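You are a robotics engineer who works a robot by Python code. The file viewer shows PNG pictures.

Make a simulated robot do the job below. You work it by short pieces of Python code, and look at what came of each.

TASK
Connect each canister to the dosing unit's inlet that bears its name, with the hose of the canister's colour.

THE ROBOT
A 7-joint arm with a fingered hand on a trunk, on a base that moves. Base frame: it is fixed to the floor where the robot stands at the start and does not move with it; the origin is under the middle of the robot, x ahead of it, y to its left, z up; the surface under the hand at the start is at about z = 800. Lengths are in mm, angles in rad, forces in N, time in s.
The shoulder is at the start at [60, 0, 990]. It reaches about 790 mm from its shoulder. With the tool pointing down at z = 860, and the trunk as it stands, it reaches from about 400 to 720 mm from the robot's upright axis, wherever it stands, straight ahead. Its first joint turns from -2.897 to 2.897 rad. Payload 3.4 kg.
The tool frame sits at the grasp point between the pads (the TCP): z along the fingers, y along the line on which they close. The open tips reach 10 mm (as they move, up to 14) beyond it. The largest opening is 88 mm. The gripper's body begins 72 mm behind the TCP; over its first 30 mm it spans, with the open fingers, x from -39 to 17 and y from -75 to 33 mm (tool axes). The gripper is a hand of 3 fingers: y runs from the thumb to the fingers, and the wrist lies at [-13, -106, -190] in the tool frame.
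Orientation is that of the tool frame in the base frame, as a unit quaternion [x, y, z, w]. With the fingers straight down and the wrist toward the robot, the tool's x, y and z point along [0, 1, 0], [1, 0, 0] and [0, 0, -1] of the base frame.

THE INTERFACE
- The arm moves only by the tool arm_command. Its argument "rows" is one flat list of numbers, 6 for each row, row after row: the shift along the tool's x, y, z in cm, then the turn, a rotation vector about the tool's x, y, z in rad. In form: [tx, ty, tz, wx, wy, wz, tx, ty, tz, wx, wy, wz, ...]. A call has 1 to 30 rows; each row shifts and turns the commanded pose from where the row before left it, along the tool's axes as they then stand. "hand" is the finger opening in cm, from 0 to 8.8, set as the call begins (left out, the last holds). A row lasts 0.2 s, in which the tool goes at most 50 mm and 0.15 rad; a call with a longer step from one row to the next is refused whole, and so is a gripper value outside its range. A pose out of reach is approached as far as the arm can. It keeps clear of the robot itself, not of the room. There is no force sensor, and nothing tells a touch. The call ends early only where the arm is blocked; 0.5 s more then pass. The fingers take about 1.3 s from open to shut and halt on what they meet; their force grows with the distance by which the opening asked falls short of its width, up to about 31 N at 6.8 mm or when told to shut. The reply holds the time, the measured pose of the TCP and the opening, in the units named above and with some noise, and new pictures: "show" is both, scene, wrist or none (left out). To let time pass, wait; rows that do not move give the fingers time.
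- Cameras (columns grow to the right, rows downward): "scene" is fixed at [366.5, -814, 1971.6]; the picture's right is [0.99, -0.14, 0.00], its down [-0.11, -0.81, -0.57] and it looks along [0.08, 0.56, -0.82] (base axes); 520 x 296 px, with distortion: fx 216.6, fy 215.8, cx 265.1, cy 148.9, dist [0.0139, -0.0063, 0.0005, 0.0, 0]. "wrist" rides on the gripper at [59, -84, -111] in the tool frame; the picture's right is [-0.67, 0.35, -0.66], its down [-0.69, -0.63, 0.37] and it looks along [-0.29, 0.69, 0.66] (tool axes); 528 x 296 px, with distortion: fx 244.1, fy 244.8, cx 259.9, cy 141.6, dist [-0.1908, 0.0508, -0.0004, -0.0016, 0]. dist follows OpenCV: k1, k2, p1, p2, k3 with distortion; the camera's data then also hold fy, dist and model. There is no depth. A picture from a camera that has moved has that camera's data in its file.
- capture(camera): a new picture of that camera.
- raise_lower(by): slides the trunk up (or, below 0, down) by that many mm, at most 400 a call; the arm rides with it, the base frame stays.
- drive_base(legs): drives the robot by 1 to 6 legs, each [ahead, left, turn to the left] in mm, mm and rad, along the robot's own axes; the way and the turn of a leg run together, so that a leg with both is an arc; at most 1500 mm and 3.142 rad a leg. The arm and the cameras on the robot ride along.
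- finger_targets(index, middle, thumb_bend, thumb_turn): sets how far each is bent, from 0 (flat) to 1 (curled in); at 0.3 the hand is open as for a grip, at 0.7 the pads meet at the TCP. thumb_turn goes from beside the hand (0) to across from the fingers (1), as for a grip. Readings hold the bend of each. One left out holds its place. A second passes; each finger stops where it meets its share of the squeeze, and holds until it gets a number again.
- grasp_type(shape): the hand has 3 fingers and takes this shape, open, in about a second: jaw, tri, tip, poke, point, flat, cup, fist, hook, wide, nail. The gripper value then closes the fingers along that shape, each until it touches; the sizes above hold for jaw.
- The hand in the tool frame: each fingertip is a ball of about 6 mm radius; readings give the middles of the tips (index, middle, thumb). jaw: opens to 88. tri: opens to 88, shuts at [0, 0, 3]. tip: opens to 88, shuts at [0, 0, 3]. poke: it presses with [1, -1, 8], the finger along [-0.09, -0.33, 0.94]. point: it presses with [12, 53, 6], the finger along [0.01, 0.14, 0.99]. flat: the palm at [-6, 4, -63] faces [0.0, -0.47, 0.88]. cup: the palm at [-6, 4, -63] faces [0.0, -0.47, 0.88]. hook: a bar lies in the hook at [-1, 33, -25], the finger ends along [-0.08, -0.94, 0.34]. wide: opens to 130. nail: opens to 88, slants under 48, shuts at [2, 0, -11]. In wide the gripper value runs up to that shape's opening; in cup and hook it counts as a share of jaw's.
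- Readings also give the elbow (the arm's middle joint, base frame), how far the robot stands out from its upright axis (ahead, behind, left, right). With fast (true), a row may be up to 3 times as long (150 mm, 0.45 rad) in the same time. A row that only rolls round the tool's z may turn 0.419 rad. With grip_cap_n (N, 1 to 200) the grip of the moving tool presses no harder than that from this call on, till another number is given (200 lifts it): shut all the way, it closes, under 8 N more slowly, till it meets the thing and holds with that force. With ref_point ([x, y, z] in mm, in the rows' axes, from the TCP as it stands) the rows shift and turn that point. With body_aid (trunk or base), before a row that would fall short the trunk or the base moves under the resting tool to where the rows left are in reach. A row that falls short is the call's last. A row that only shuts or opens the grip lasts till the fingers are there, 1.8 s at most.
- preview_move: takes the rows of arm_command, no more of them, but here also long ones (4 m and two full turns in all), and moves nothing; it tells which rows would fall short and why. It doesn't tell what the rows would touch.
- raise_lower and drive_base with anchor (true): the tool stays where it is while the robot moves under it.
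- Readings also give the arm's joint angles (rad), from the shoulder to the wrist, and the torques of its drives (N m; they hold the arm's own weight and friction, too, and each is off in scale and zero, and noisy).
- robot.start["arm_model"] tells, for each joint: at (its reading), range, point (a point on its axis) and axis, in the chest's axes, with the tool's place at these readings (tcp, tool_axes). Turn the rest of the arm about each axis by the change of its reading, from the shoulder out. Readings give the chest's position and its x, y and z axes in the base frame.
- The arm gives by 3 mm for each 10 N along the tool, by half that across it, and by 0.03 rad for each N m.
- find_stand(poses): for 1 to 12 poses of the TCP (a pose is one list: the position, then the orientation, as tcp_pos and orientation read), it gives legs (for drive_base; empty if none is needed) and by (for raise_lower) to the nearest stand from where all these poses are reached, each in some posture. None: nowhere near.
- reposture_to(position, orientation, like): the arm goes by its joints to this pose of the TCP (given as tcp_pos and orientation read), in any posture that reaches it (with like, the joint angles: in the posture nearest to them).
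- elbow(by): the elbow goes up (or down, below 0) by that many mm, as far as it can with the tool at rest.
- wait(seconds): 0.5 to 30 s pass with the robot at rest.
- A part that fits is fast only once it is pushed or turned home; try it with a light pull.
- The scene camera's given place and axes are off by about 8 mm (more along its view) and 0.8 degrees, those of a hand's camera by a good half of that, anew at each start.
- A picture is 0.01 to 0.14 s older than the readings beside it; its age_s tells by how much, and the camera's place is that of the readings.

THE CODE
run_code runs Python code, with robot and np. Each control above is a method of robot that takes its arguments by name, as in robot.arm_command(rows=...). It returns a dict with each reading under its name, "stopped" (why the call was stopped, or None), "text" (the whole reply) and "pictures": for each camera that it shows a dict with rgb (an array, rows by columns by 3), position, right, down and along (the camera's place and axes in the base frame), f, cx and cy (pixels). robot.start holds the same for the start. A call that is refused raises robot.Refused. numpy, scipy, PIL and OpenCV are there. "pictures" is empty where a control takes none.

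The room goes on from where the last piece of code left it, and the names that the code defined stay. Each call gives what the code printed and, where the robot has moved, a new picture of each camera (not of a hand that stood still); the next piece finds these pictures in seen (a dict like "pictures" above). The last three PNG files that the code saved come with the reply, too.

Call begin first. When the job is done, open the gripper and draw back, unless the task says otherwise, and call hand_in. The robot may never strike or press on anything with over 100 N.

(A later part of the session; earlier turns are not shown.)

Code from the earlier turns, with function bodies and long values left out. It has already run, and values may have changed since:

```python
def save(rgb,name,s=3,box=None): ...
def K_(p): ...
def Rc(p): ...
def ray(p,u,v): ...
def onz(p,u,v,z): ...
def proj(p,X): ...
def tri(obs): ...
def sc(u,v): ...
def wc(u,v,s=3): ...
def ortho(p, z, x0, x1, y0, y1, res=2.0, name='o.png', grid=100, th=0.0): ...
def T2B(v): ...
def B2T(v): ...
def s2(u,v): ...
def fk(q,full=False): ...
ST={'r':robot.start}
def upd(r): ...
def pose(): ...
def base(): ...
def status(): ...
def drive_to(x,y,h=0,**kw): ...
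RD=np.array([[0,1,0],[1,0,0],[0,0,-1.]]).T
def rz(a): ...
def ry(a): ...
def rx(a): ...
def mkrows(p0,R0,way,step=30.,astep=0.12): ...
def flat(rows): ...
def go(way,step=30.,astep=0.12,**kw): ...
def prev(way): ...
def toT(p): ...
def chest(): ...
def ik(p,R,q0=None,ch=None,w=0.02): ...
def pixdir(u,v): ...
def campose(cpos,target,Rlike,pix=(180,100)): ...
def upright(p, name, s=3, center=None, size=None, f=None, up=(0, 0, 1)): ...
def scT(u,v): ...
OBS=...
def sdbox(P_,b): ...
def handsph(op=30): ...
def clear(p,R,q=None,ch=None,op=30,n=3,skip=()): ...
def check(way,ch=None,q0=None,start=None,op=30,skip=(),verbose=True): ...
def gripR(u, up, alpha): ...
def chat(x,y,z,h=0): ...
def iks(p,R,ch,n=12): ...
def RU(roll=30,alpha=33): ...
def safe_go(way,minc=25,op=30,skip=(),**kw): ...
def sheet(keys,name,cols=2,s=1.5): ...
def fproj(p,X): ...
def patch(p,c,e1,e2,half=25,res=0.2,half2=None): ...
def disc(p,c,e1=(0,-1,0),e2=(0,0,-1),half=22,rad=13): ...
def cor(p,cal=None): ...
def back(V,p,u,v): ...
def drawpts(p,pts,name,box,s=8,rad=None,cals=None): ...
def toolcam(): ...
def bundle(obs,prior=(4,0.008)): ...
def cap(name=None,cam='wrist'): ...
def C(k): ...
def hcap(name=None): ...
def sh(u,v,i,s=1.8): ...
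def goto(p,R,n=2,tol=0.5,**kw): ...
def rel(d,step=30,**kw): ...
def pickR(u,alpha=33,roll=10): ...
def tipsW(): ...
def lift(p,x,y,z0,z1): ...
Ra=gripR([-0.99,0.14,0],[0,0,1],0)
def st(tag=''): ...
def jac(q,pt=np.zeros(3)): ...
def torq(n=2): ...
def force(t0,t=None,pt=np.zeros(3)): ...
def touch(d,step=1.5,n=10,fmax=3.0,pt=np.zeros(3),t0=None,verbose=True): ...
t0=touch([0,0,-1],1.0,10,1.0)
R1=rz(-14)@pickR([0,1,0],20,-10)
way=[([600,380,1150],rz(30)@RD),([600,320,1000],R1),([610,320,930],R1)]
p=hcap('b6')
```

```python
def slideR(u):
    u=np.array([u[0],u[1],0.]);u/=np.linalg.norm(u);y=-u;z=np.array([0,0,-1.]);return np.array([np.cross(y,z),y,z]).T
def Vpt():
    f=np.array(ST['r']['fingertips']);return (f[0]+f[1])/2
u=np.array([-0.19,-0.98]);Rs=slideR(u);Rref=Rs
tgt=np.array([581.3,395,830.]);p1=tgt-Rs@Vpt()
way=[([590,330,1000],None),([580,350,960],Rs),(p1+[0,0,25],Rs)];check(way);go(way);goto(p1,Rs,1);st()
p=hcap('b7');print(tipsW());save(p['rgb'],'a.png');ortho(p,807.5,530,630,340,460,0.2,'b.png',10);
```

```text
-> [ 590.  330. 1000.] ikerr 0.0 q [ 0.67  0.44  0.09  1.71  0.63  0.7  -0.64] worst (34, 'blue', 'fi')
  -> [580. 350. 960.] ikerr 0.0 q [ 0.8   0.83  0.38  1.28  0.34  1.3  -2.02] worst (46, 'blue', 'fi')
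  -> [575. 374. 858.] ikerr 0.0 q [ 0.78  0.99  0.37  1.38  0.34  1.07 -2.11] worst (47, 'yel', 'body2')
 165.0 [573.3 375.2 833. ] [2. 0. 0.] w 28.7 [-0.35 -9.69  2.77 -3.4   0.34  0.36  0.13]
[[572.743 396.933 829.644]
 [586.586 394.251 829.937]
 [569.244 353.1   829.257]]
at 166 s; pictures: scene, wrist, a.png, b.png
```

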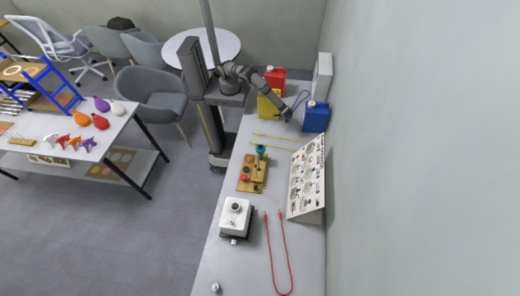

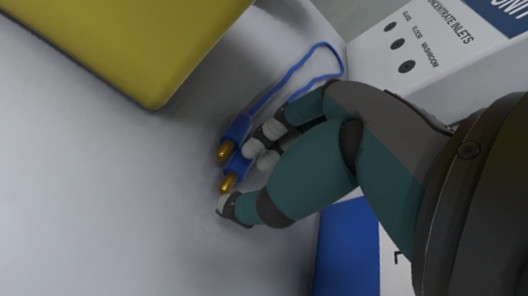

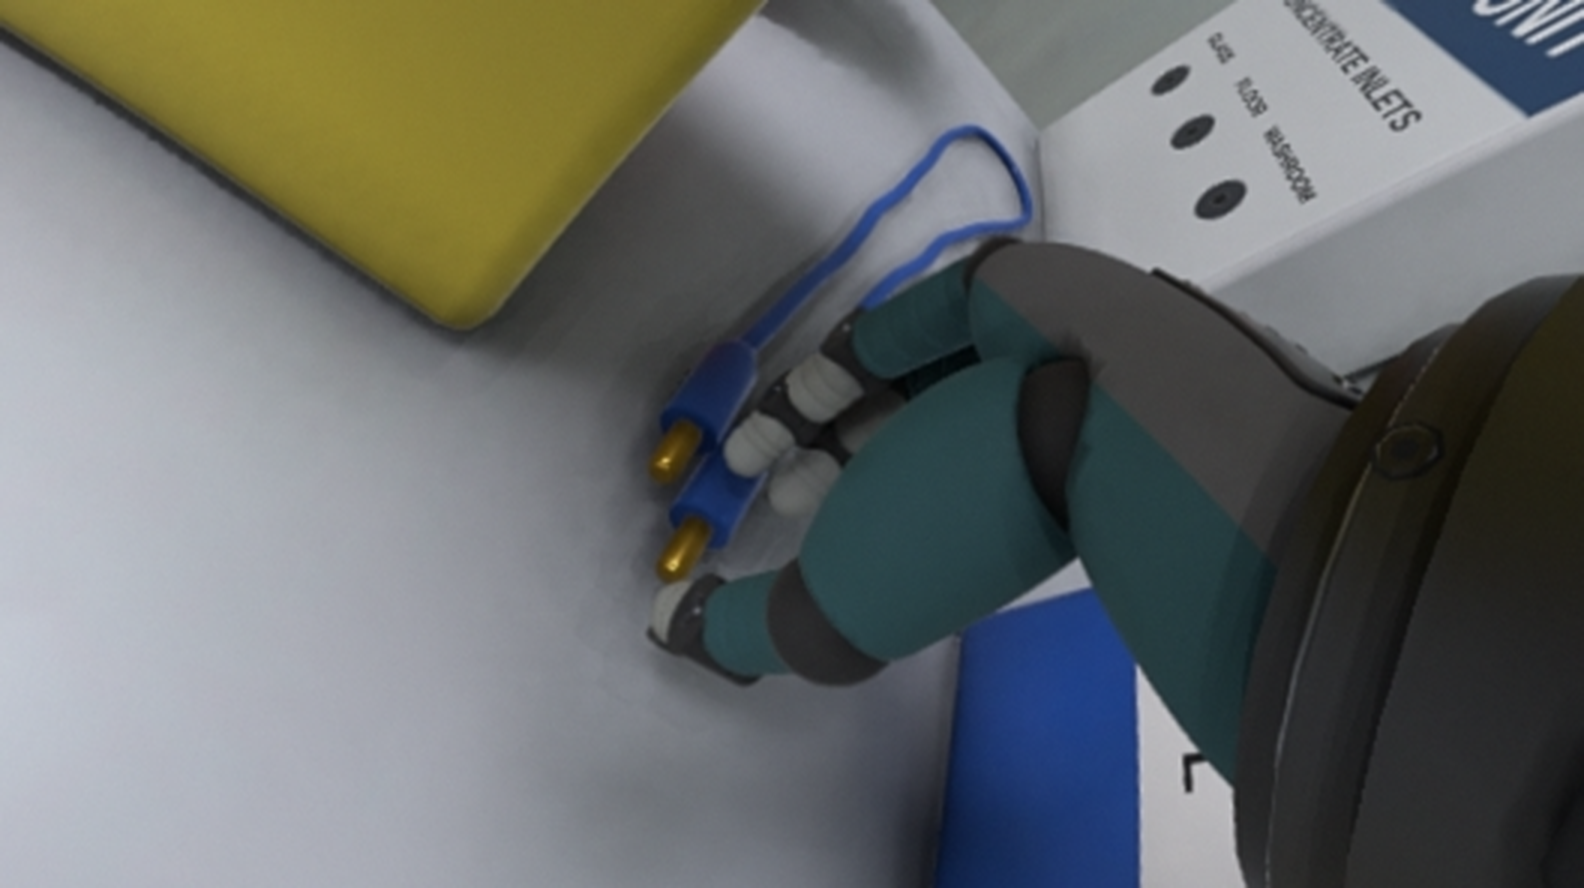

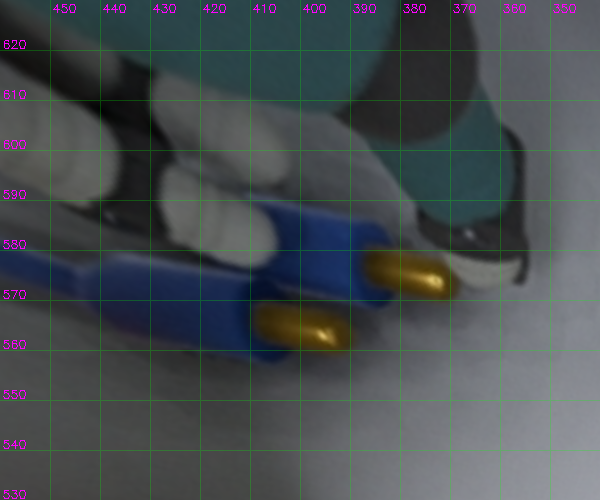

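```python
rel([0,0,-7],step=10)
t0=touch([0,0,-1],1.2,10,2.0)
rel([-0.19*30,-0.98*30,0],step=5);print(pose()[0],force(t0),ST['r']['fingertips'])
p=cap('b8');save(p['rgb'],'a.png')
```

```text
0 [573.5 375.9 823.3] F [0.1 0.1 1.2] w 28.7 tipz [820.3 820.6 819.8]
1 [573.6 376.1 823.3] F [0.5 0.6 3.2] w 29.1 tipz [820.8 820.6 819.8]
[567.239 345.712 822.6  ] [ 0.022  0.123 -0.053] [[5.4, 21.1, 3.2], [-9.4, 21.4, 2.8], [-0.2, -22.3, 3.4]]
at 173 s; pictures: scene, wrist, a.png
```

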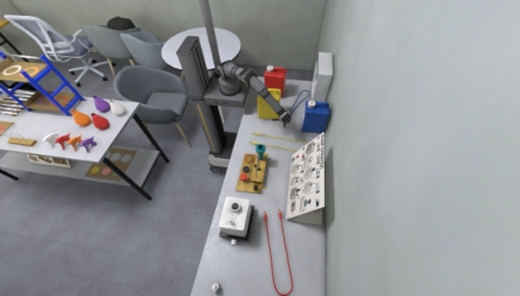

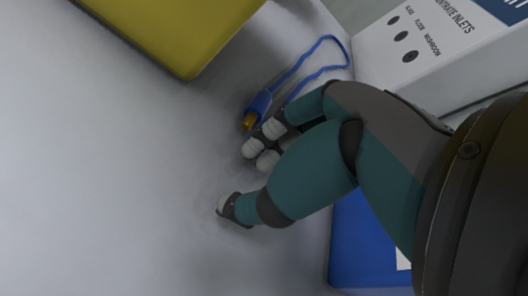

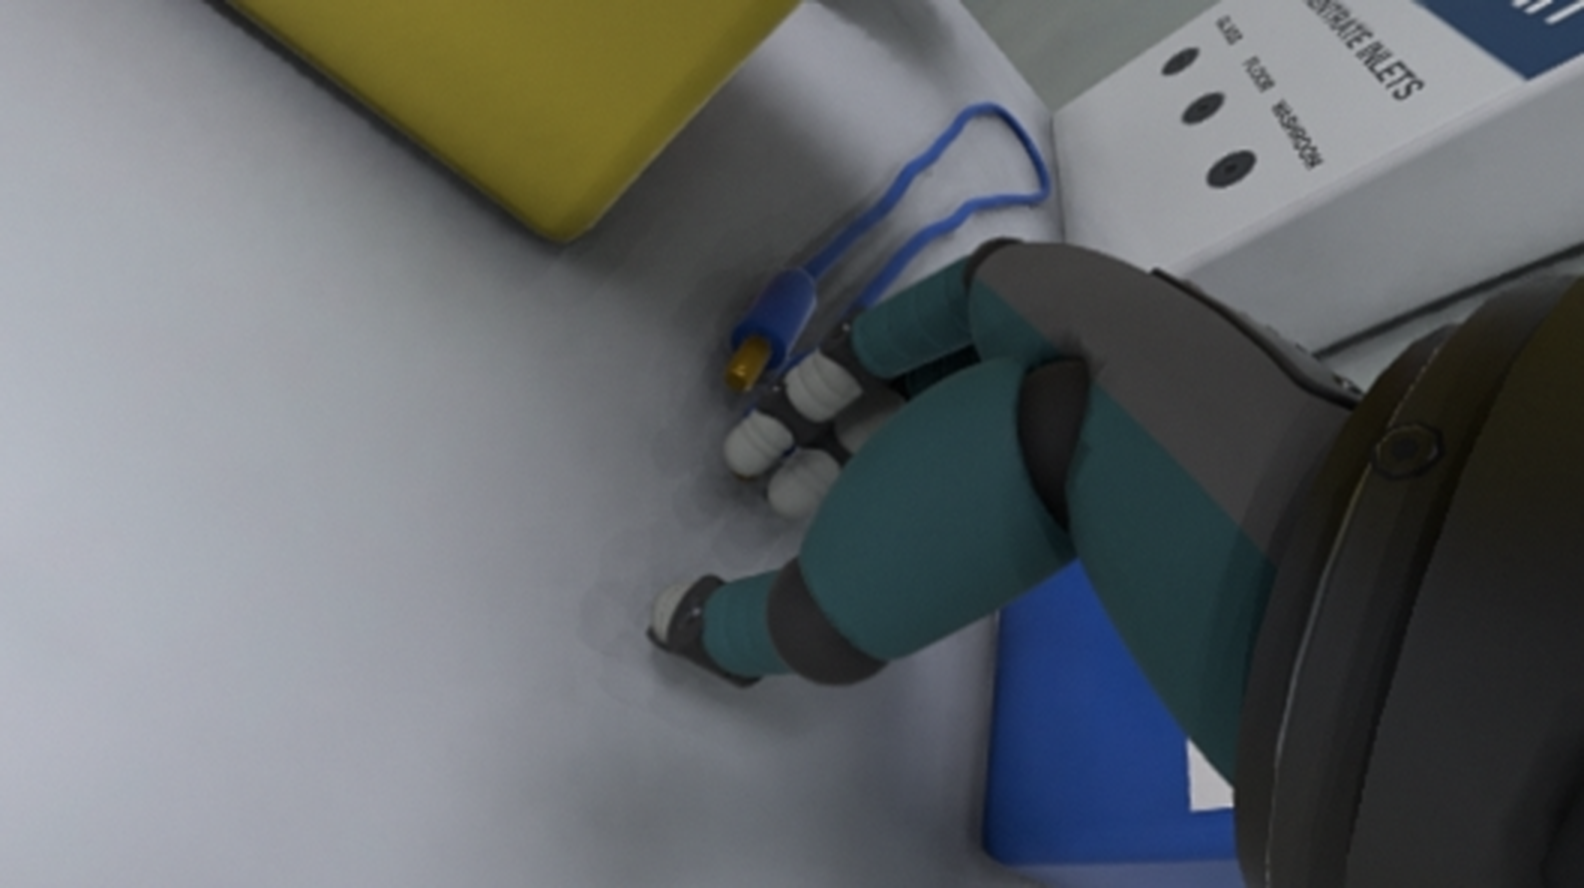

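```python
rel([0,-20,50],step=15)
p=hcap('b9');ortho(p,807.5,530,630,340,460,0.2,'b.png',10);
OBS['yel']=([372,391,800],[514,498,1000]);OBS['blue']=([686,308,800],[835,414,1000])
def genR(yaw,alpha,roll):
    # tool x along heading 'yaw' (deg), leaning back by alpha, rolled toward the thumb by roll
    return pickR([np.cos(np.radians(yaw)),np.sin(np.radians(yaw))],alpha,roll)
def search(p,yaws,alphas,rolls,op=20,top=12):
    out=[];q=None
    for yw in yaws:
        for al in alphas:
            for ro in rolls:
                R=genR(yw,al,ro);c=clear(p,R,None,op=op,skip=('table',))
                if c[0][0]>5: 
                    q,e=ik(p,R,[0.5,0.9,0.2,1.4,0.4,0.9,-1+np.radians(90-yw)]);c=clear(p,R,q,op=op,skip=('table',))
                    if e<1: out.append((c[0][0],yw,al,ro,c[:2]))
    out.sort(key=lambda t:-t[0])
    for o in out[:top]: print(o)
search([577,376,810],[80,95,105],[0,8,15],[-20,-12,-5])
print();search([577,376,810],[-100,-120,-135],[0,-8,-15],[-20,-12,-5,0])
```

```text
(7, 80, 15, -20, [(7, 'yel', 'cam'), (31, 'yeltop', 'fore')])
(1, 80, 8, -20, [(1, 'yel', 'fore'), (11, 'yeltop', 'fore')])

(9, -135, -15, -5, [(9, 'yeltop', 'fore'), (12, 'yel', 'kn')])
(8, -100, -15, -20, [(8, 'yel', 'body2'), (21, 'yeltop', 'fore')])
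(8, -120, -8, -12, [(8, 'blue', 'fore'), (8, 'yel', 'kn')])
(8, -135, -15, -12, [(8, 'yel', 'kn'), (18, 'yeltop', 'fore')])
(7, -120, -15, -12, [(7, 'yel', 'kn'), (18, 'blue', 'fore')])
(1, -120, 0, -20, [(1, 'yeltop', 'fore'), (6, 'yel', 'kn')])
(1, -135, -8, -20, [(1, 'yeltop', 'fore'), (8, 'yel', 'kn')])
(-6, -135, -8, -12, [(-6, 'yeltop', 'fore'), (12, 'yel', 'kn')])
(-13, -135, -15, 0, [(-13, 'yeltop', 'fore'), (11, 'yel', 'fore')])
(-33, -135, 0, -20, [(-33, 'yeltop', 'fore'), (-5, 'yel', 'fore')])
(-43, -135, -8, -5, [(-43, 'yeltop', 'fore'), (-7, 'yel', 'fore')])
at 175 s; pictures: scene, wrist, b.png
```

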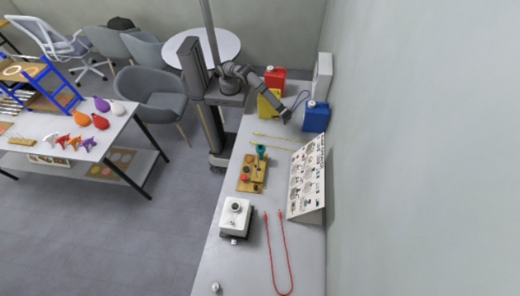

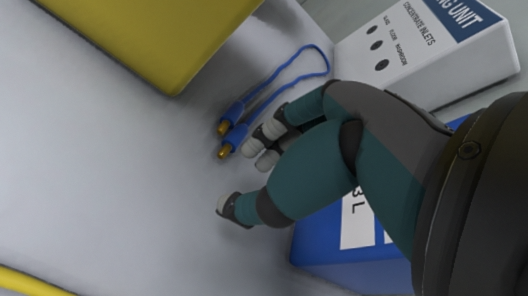

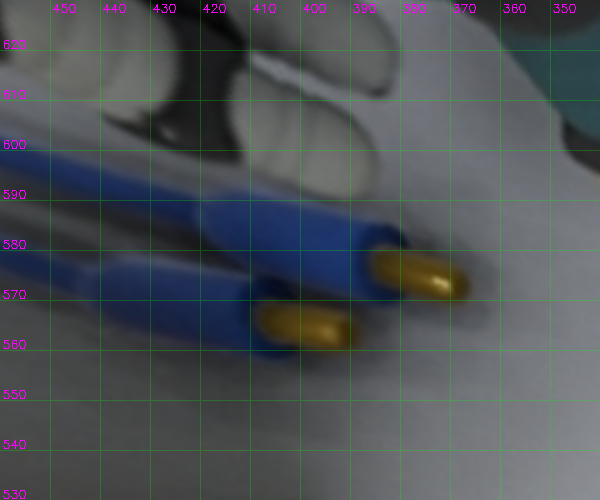

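```python
def tipgo(i,X,R=None,**kw):
    R=pose()[1] if R is None else R;f=np.array(ST['r']['fingertips']);t=f[i] if i<3 else (f[0]+f[1])/2
    return go([(np.array(X,float)-R@t,R)],**kw)
Rs2=genR(169,0,-8);Rref=Rs2
tipgo(1,[561,373,835],Rs2,step=15);tipgo(1,[561,373,822],Rs2);print(tipsW())
t0=torq(2);tipgo(1,[561,374,808.5],Rs2,step=5);print(tipsW(),force(t0))
rel([22,3,0],step=4);print(tipsW(),force(t0))
rel([18,5,0],step=4);print(tipsW(),force(t0))
rel([-6,-6,0]);rel([-10,-25,45],step=15)
p=hcap('b10');ortho(p,807.5,530,650,340,460,0.2,'b.png',10);
```

```text
[[545.644 376.814 823.086]
 [560.243 374.351 823.398]
 [542.996 333.532 828.963]]
[[546.869 374.463 806.585]
 [561.468 372.002 806.926]
 [544.215 331.179 812.452]] [0.018 0.251 0.577]
[[567.875 378.89  807.085]
 [582.018 375.655 806.435]
 [565.221 335.606 812.952]] [-0.104  0.186 -0.758]
[[586.414 384.258 808.385]
 [601.448 380.894 807.325]
 [583.76  340.974 814.252]] [-0.235  0.291 -0.849]
at 188 s; pictures: scene, wrist, b.png
```

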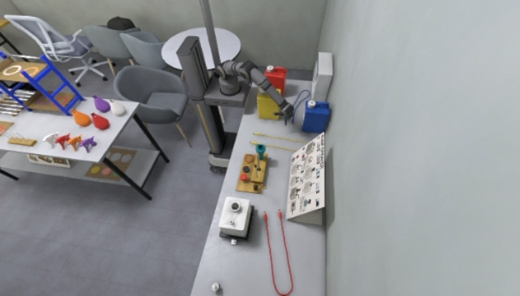

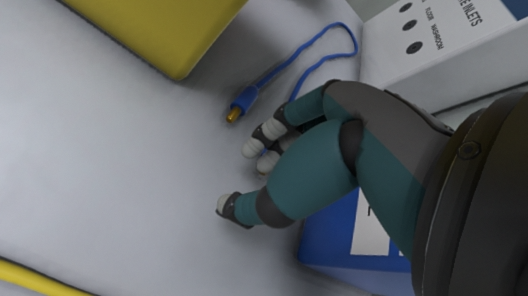

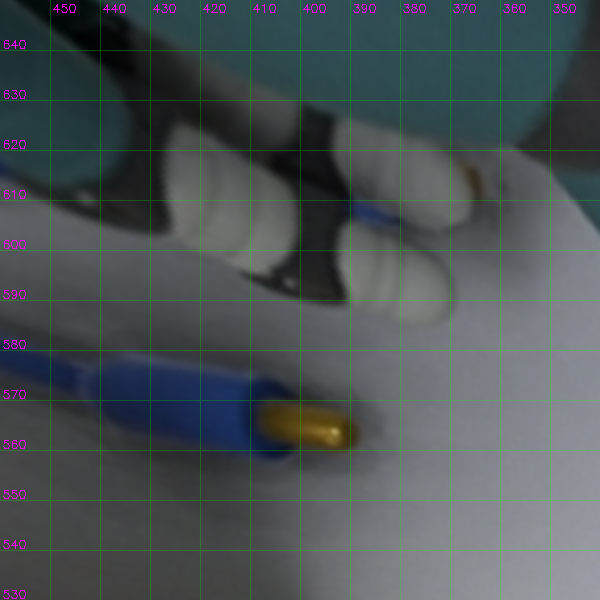

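```python
upd(robot.arm_command(rows=[0]*12,hand=7.5));print(ST['r']['fingertips'])
Rs=genR(169,0,-4);Rref=Rs
tipgo(3,[575.5,453,840],Rs,step=15);tipgo(3,[575.5,453,820],Rs,step=10);print(tipsW())
a=tipsW()[:2].mean(0);rel([575.5-a[0],453-a[1],816-a[2]])
t0=touch([0,0,-1],1.2,8,1.0)
rel([0,0,0.8]);print(force(t0))
rel([-0.19*40,-0.98*40,0],step=5);print(tipsW(),force(t0))
p=cap('b11');save(p['rgb'],'a.png')
```

```text
[[4.7, 42.9, 2.9], [-8.3, 43.9, 3.2], [-0.2, -45.7, 2.7]]
[[568.675 456.509 820.514]
 [582.184 454.205 820.679]
 [556.646 368.84  827.107]]
0 [564.2 411.1 820.3] F [-0.   0.1  0.1] w 76.3 tipz [814.3 814.6 820.9]
1 [565.5 411.4 818.3] F [0.  0.2 0.6] w 77.4 tipz [812.3 811.2 818.9]
2 [566.4 410.8 817.3] F [ 0.   0.1 -0.2] w 76.3 tipz [811.3 811.4 817.9]
3 [564.7 411.5 816.5] F [-0.   0.1  1.9] w 77.2 tipz [810.7 809.5 816.9]
[-0.01   0.056 -0.096]
[[561.133 413.08  811.288]
 [574.267 411.475 810.576]
 [548.939 325.423 817.739]] [ 0.125  0.493 -0.529]
at 208 s; pictures: scene, wrist, a.png
```

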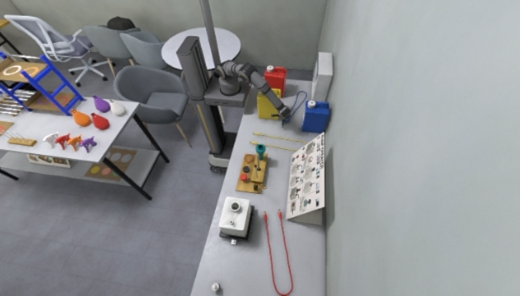

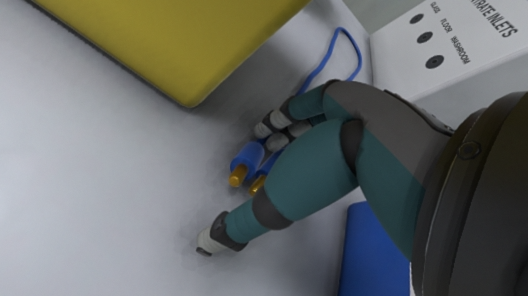

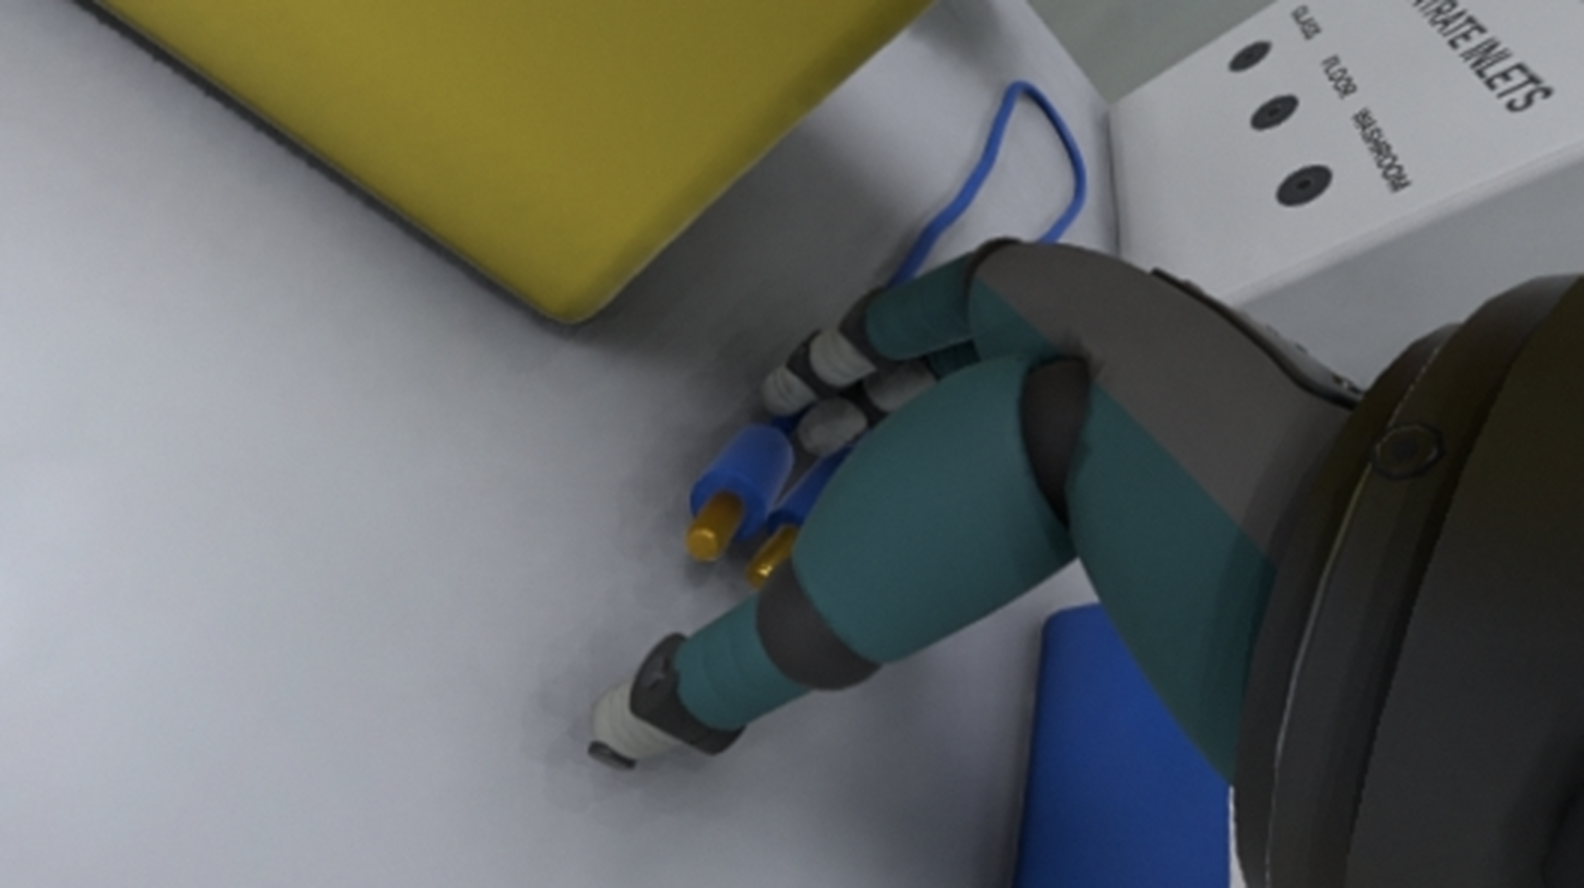

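```python
def hookpath(segs,head,z,roll=-4):
    # segs: (length, heading change deg); path of the point between the two fingertips
    X=tipsW()[:2].mean(0);v=Vpt();way=[]
    for L_,dh in segs:
        n=max(1,int(L_/6))
        for i in range(n):
            h=head+dh/n/2;X=X+np.array([np.cos(np.radians(h)),np.sin(np.radians(h)),0])*L_/n;head+=dh/n;X[2]=z
            R=genR(head-90,0,roll);way.append((X-R@v,R))
    return way,head
way,hd=hookpath([(30,0),(48,-28)],259,811)
print(min(r[1] for r in check(way,op=76,skip=('table',),verbose=False)))
go(way,step=7);print(tipsW(),hd)
p=cap('b12');save(p['rgb'],'a.png')
```

```text
(27, 'yel', 'kn')
[[538.029 344.821 811.82 ]
 [547.888 335.537 811.343]
 [484.816 271.229 818.009]] 231.0
at 211 s; pictures: scene, wrist, a.png
```

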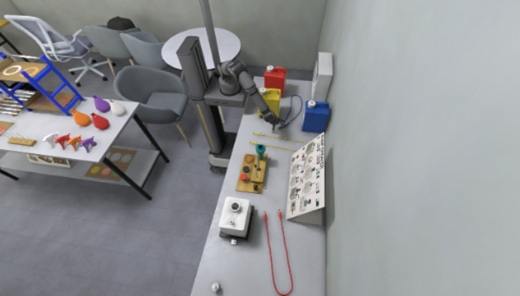

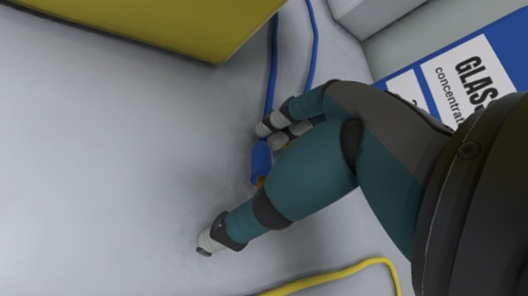

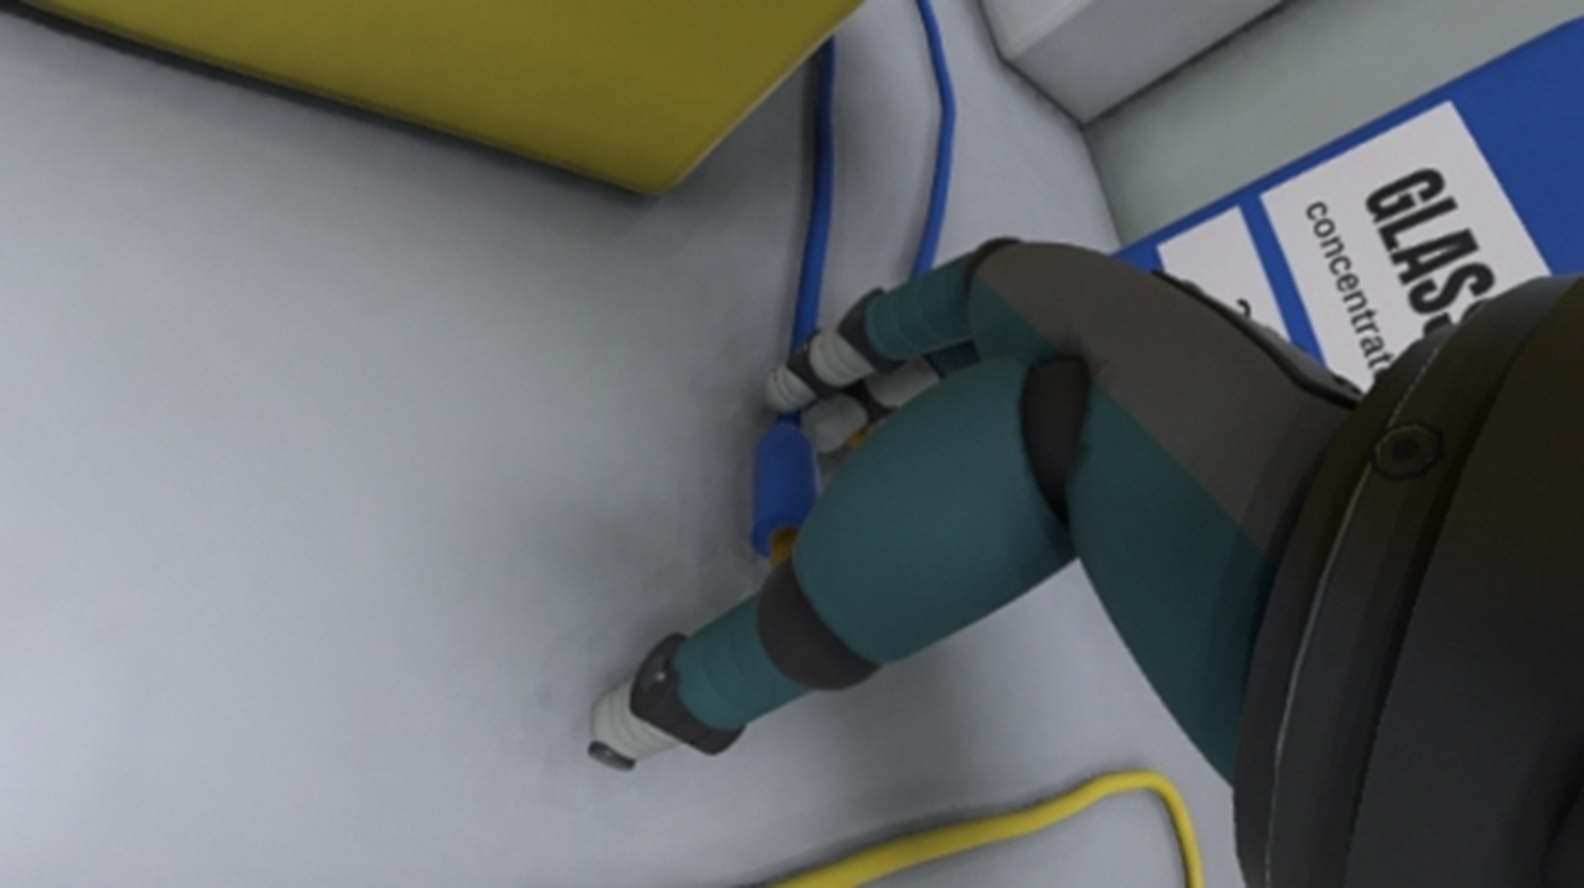

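```python
def slide(d,head,z=811,roll=-4,step=6):
    X=tipsW()[:2].mean(0)+[d[0],d[1],0];X[2]=z;R=genR(head-90,0,roll);way=[(X-R@Vpt(),R)]
    print(check(way,op=76,skip=('table',),verbose=False)[0][1]);return go(way,step=step,astep=0.03)
slide([-45,-22],243,810.7);print(tipsW())
p=cap('b13');save(p['rgb'],'a.png',2.5)
```

```text
(54, 'yel', 'fi')
[[492.663 319.72  809.429]
 [506.783 314.382 809.219]
 [456.931 238.606 815.658]]
at 214 s; pictures: scene, wrist, a.png
```

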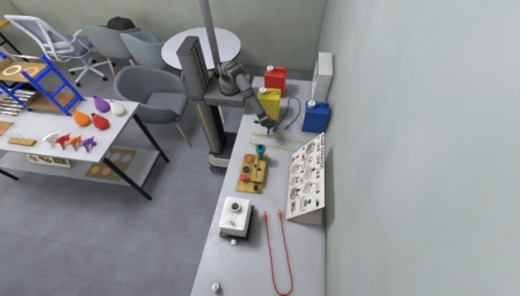

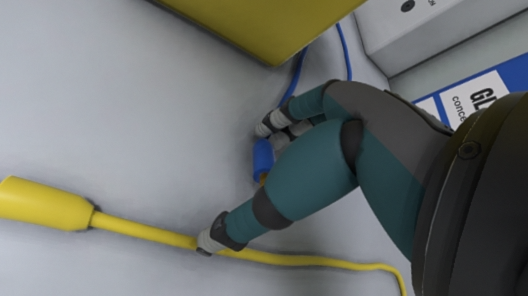

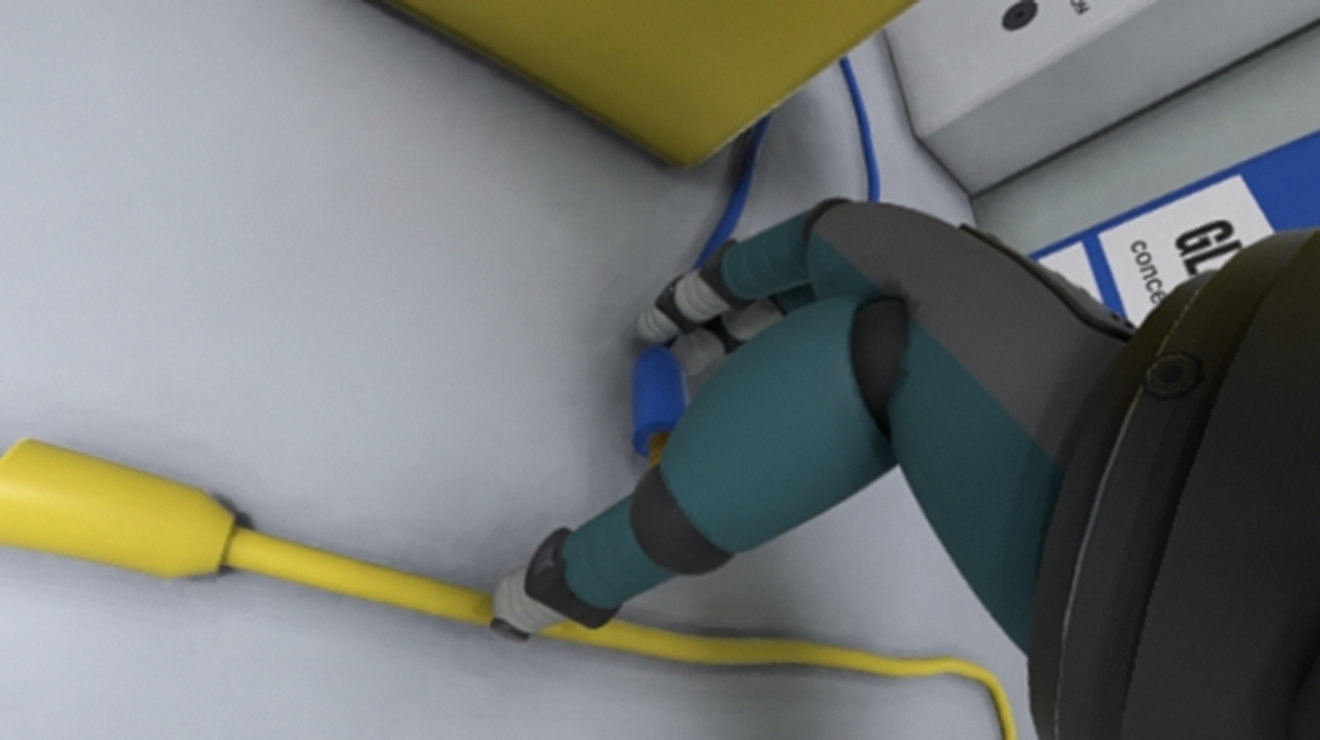

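```python
rel([0,4,2]);rel([0,0,60],step=15)
p=hcap('b14');ortho(p,807.5,440,660,230,450,0.3,'b.png',10);
R=pickR([0,-1],33,10);p=np.array([498,295,811.])
for ch in [chat(90,100,1110),chat(90,-50,1110),chat(90,250,1110)]:
    s=iks(p,R,ch,8);print(ch[0],[(a,b,c[:2]) for a,b,c in s[:3]])
```

```text
[  90.  100. 1110.] []
[  90.  -50. 1110.] []
[  90.  250. 1110.] [(0.22, array([-0.53,  1.37, -0.38,  1.03,  0.13,  1.74, -2.78]), [(-31, 'yel', 'fore'), (-19, 'yeltop', 'fore')]), (0.19, array([-0.1 ,  1.37,  0.4 ,  1.03, -0.53,  1.81, -2.42]), [(-11, 'yel', 'fore'), (2, 'blue', 'fore')]), (0.19, array([-0.14,  1.36,  0.33,  1.03,  2.67, -1.8 ,  0.69]), [(-13, 'yel', 'fore'), (2, 'blue', 'fore')])]
at 216 s; pictures: scene, wrist, b.png
```

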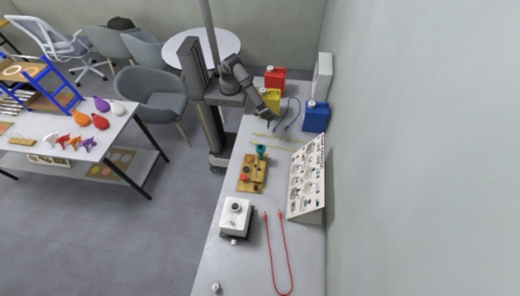

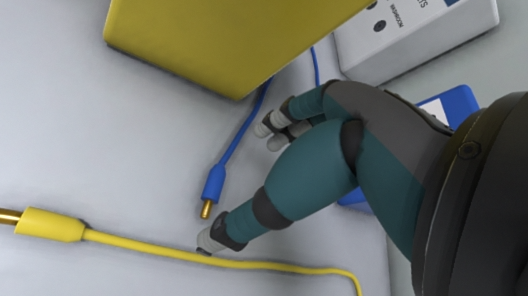

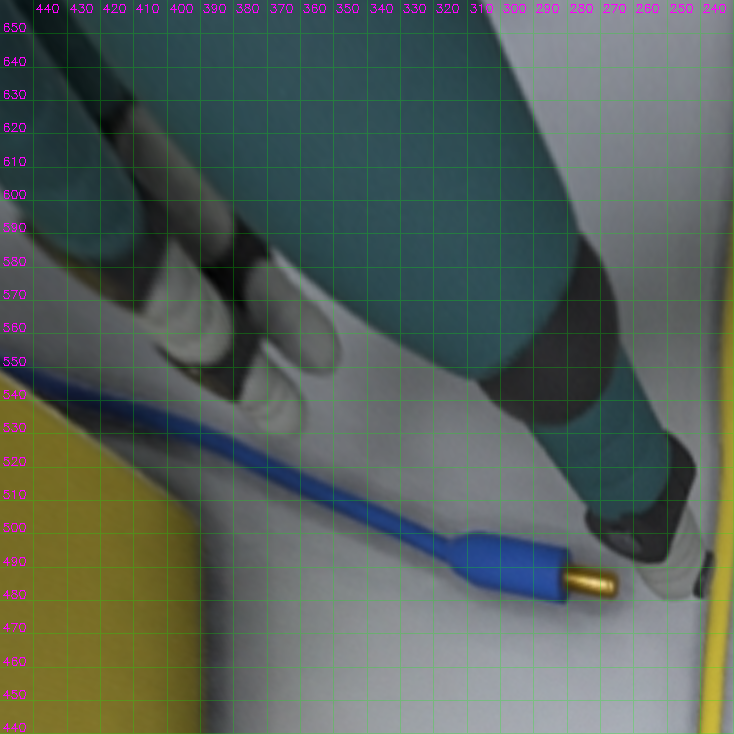

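```python
def hd(a): return np.array([np.cos(np.radians(a)),np.sin(np.radians(a)),0.])
def descend(xy,R,zstart=None,fmax=1.0):
    # lower the fingers around a plug until they just touch the table
    f=np.array(ST['r']['fingertips']);low=(f@R.T)[:,2].min();z=800+6-low+4.5
    go([([xy[0],xy[1],z+18],R)],step=15);goto(np.array([xy[0],xy[1],z+8]),R,1,step=10);a=pose()[0];rel(np.array([xy[0],xy[1],z])-a,step=8)
    return touch([0,0,-1],1.0,9,fmax)
upd(robot.arm_command(rows=[0]*6,hand=3.0))
Rb=genR(79,8,0);Rref=Rb
way=[([490,295,880],Rb)];check(way+[([490,295,811],Rb)],skip=('table',));go(way)
t0=descend([490.3,296.5],Rb);rel([0,0,0.7]);print(force(t0))
r=upd(robot.arm_command(rows=[0]*18,hand=0,grip_cap_n=15));print(r['width'],r['fingertips'],force(t0),pose()[0])
rel([0,0,12],step=4);print(ST['r']['width'],ST['r']['fingertips'],force(t0))
save(cap('b15')['rgb'],'a.png',7,(160,100,340,250))
```

```text
-> [490. 295. 880.] ikerr 0.0 q [ 1.38  0.59  0.62  2.18  1.36  0.18 -1.99] worst (15, 'yel', 'cam')
  -> [490. 295. 811.] ikerr 0.0 q [ 1.13  0.77  0.34  2.11  2.    0.3  -2.65] worst (14, 'yel', 'cam')
0 [489.5 295.9 815.1] F [ 0.1  0.  -0.1] w 29.7 tipz [812.9 810.1 812. ]
1 [489.6 295.2 814. ] F [ 0.1  0.1 -0.1] w 29.7 tipz [811.8 809.  810.9]
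2 [489.5 296.9 813. ] F [ 0.   0.3 -0.1] w 29.7 tipz [810.8 808.  809.9]
3 [487.9 297.7 810.7] F [ 0.3 -0.2  0.5] w 29.7 tipz [808.4 805.7 807.6]
4 [487.5 297.8 810.2] F [0.7 0.2 0.5] w 30.0 tipz [808.  805.2 807.1]
5 [489.3 297.8 811.4] F [ 1.4 -0.3  2. ] w 29.3 tipz [809.2 807.6 808.2]
[-0.366  0.529  2.614]
12.5 [[4.3, 12.0, 3.1], [-9.3, 12.0, 3.0], [1.7, -11.4, 1.4]] [ 0.445 -0.488  0.96 ] [489.344 297.698 810.8  ]
11.4 [[4.1, 11.5, 3.3], [-10.1, 10.8, 3.0], [-0.5, -10.7, 2.0]] [-0.828  0.537  1.098]
at 240 s; pictures: scene, wrist, a.png
```

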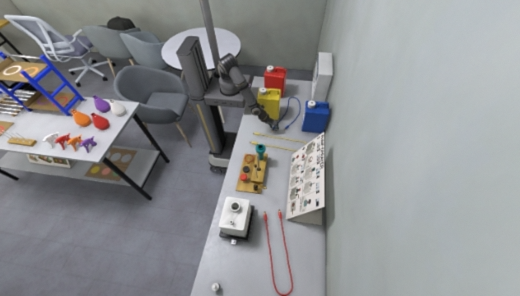

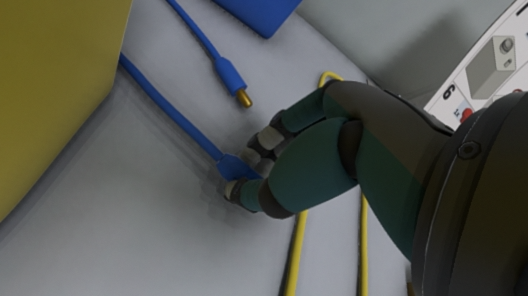

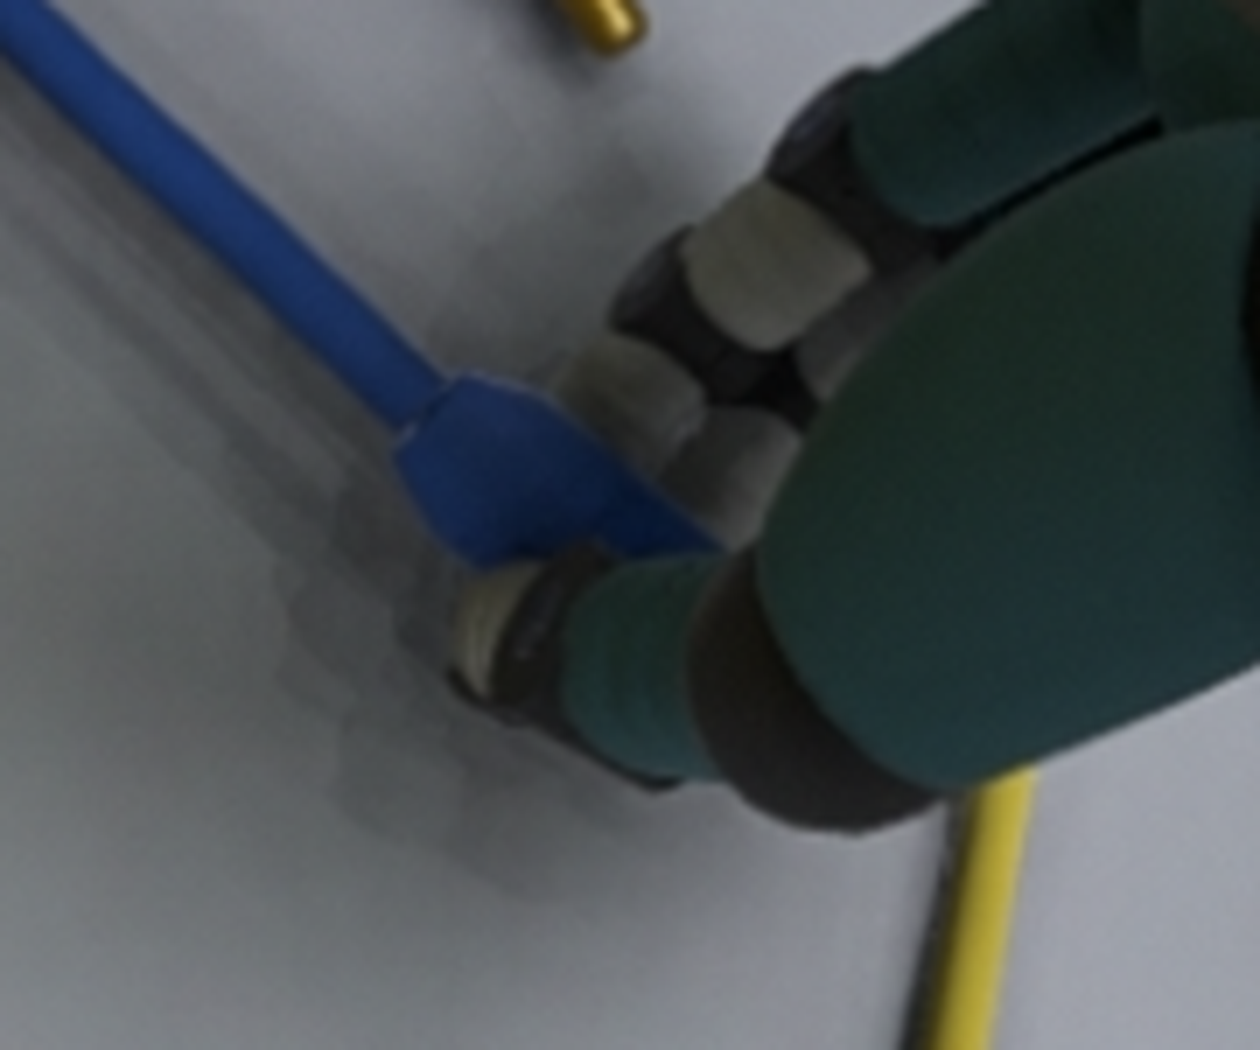

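```python
status()
way=[([460,295,832],genR(52,12,-14)),([412,312,832],genR(12,15,-32)),([412,312,821],None)]
check(way,op=15,skip=('table',));prev(way)
```

```text
t 240.4 tcpT [488.6 297.1 821.8] x [0.189 0.972 0.136] y [ 0.982 -0.191 -0.001] z [ 0.025  0.134 -0.991] w 11.4 
 q [1.215, 0.738, 0.436, 2.135, 1.972, 0.246, -2.642] base [ 90.825 510.074  -0.005] chestz 1109.1 elbow [ 232.  328. 1281.]
  -> [460. 295. 832.] ikerr 0.0 q [ 1.17  0.62  0.44  2.19  2.28 -0.01 -2.39] worst (9, 'yel', 'cam')
  -> [412. 312. 832.] ikerr 0.0 q [ 1.24  0.55  0.44  2.29  2.64 -0.18 -2.03] worst (15, 'yel', 'cam')
  -> [412. 312. 821.] ikerr 0.0 q [ 1.2   0.59  0.39  2.28  2.63 -0.14 -2.02] worst (45, 'yel', 'cam')
every row is in reach
fingertips at the last pose, as now bent (base frame): [[489.0, 174.0, 814.0], [476.0, 177.0, 811.0], [486.0, 193.0, 825.0]]
at 240 s; pictures: scene, wrist
```

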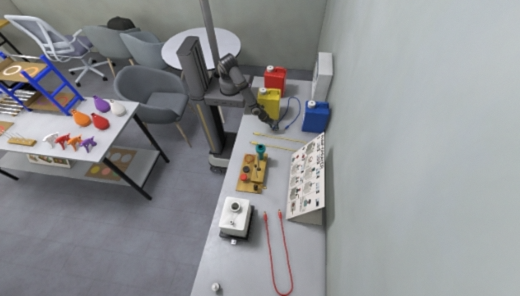

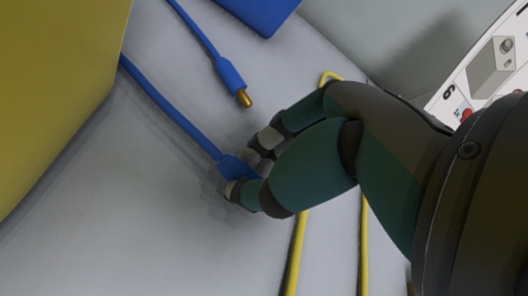

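```python
way=[([480,275,832],genR(75,12,-8)),([450,278,834],genR(45,14,-22)),([420,290,834],genR(12,15,-32)),([408,312,832],None)]
check(way,op=15,skip=('table',));go(way,step=8,astep=0.06);status()
print(tipsW())
a=tipsW()[:,2].min();rel([0,0,810.5-a],step=6);print(tipsW(),ST['r']['width'])
upd(robot.arm_command(rows=[0]*18,hand=2.4));print(tipsW())
rel([0,0,25],step=8);rel([10,-20,50],step=15)
p=hcap('b16');ortho(p,807.5,340,640,230,450,0.3,'b.png',10);
```

```text
-> [480. 275. 832.] ikerr 0.0 q [ 0.89  0.67  0.06  2.02  1.32  0.39 -1.73] worst (42, 'yel', 'cam')
  -> [450. 278. 834.] ikerr 0.0 q [ 0.58  0.62 -0.25  2.08  1.11  0.37 -0.89] worst (40, 'yel', 'cam')
  -> [420. 290. 834.] ikerr 0.0 q [ 0.42  0.59 -0.44  2.2   1.11  0.4  -0.3 ] worst (49, 'yel', 'cam')
  -> [408. 312. 832.] ikerr 0.0 q [ 0.43  0.54 -0.39  2.3   1.19  0.33 -0.38] worst (45, 'yel', 'cam')
t 246.8 tcpT [408.3 311.7 831. ] x [0.972 0.074 0.223] y [ 0.186 -0.824 -0.535] z [ 0.144  0.562 -0.814] w 11.0 
 q [0.545, 0.529, -0.288, 2.281, 1.073, 0.309, -0.305] base [ 90.921 510.102  -0.005] chestz 1109.1 elbow [ 281.  418. 1319.]
[[414.86  304.405 823.07 ]
 [400.885 303.756 820.518]
 [408.052 322.634 835.426]]
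[[417.782 304.515 815.64 ]
 [401.225 303.409 811.488]
 [408.506 322.232 826.643]] 10.7
[[418.995 299.54  809.85 ]
 [404.117 298.454 807.357]
 [406.477 328.57  829.587]]
at 253 s; pictures: scene, wrist, b.png
```

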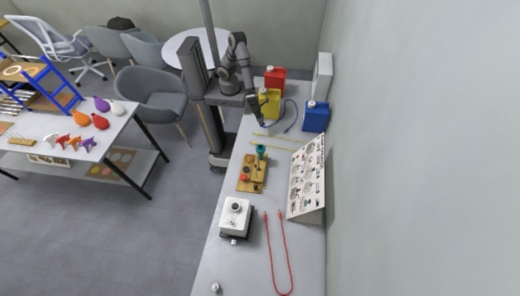

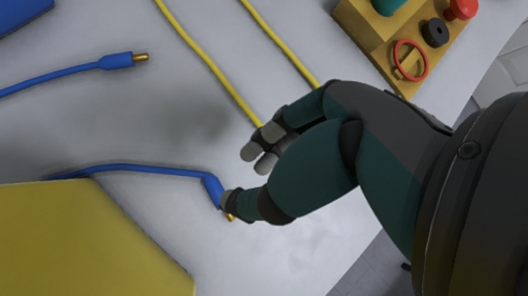

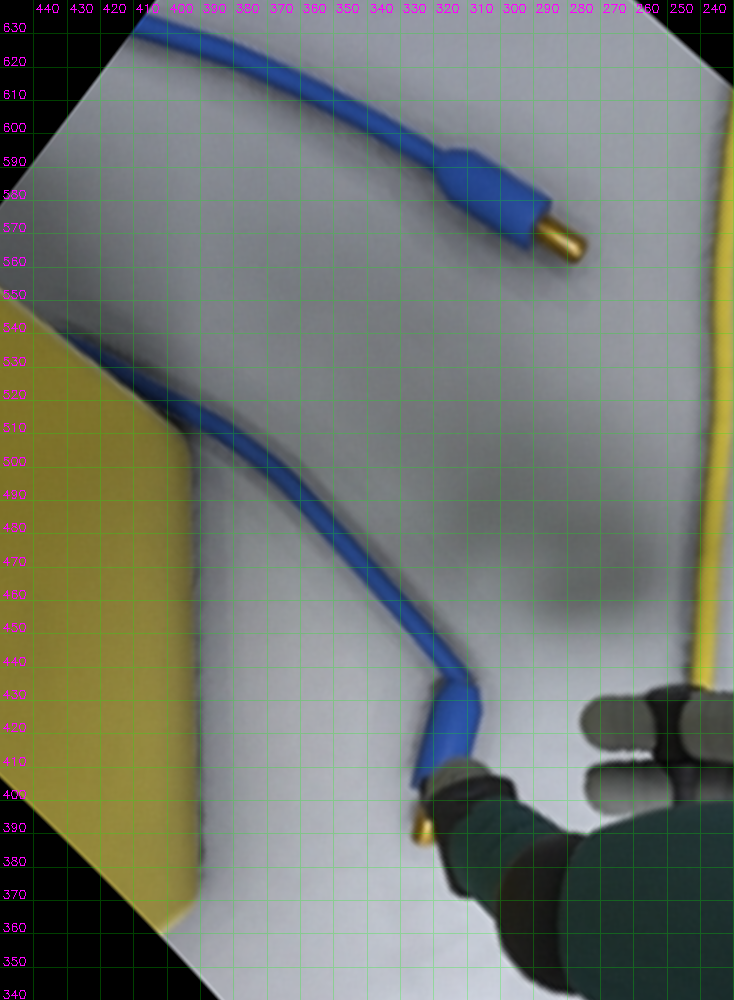

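```python
R=pickR(hd(166),33,10);Rref=R
way=[([440,260,950],genR(50,10,-15)),([450,260,980],genR(110,20,5)),([425,300,900],R),([419,316,850],R),([419,316,811],R)]
check(way,op=26,skip=('table',));prev(way)
```

```text
-> [440. 260. 950.] ikerr 0.0 q [ 0.45  0.25 -0.43  2.15  0.67  0.49 -0.62] worst (79, 'yel', 'th')
  -> [450. 260. 980.] ikerr 0.0 q [ 0.86  0.54 -0.22  1.74  0.94  1.29 -1.78] worst (96, 'yeltop', 'cam')
  -> [425. 300. 900.] ikerr 0.0 q [ 0.73  1.08 -0.11  1.18  0.46  1.82 -2.12] worst (51, 'yel', 'fi')
  -> [419. 316. 850.] ikerr 0.0 q [ 0.72  1.16 -0.1   1.22  0.47  1.7  -2.16] worst (35, 'yel', 'fi')
  -> [419. 316. 811.] ikerr 0.0 q [ 0.73  1.28 -0.09  1.13  0.47  1.67 -2.17] worst (35, 'yel', 'fi')
every row is in reach
fingertips at the last pose, as now bent (base frame): [[495.0, 203.0, 812.0], [506.0, 198.0, 805.0], [481.0, 170.0, 804.0]]
at 253 s; pictures: scene, wrist
```

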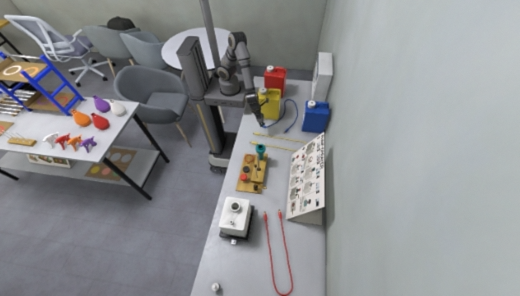

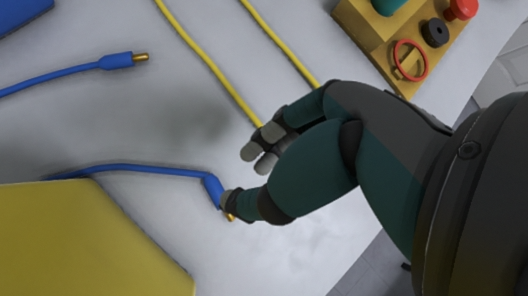

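```python
go(way[:-1],hand=2.8);status()
p=hcap('b17');ortho(p,807.5,375,455,285,350,0.08,'b.png',5);save(p['rgb'],'a.png',7,(140,110,320,260))
```

```text
t 258.7 tcpT [417.2 315.7 849.2] x [-0.836  0.119  0.536] y [0.247 0.953 0.174] z [-0.49   0.277 -0.826] w 26.3 
 q [0.738, 1.162, -0.075, 1.223, 0.456, 1.691, -2.149] base [ 90.825 510.074  -0.005] chestz 1109.6 elbow [ 338.  336. 1181.]
at 259 s; pictures: scene, wrist, b.png, a.png
```

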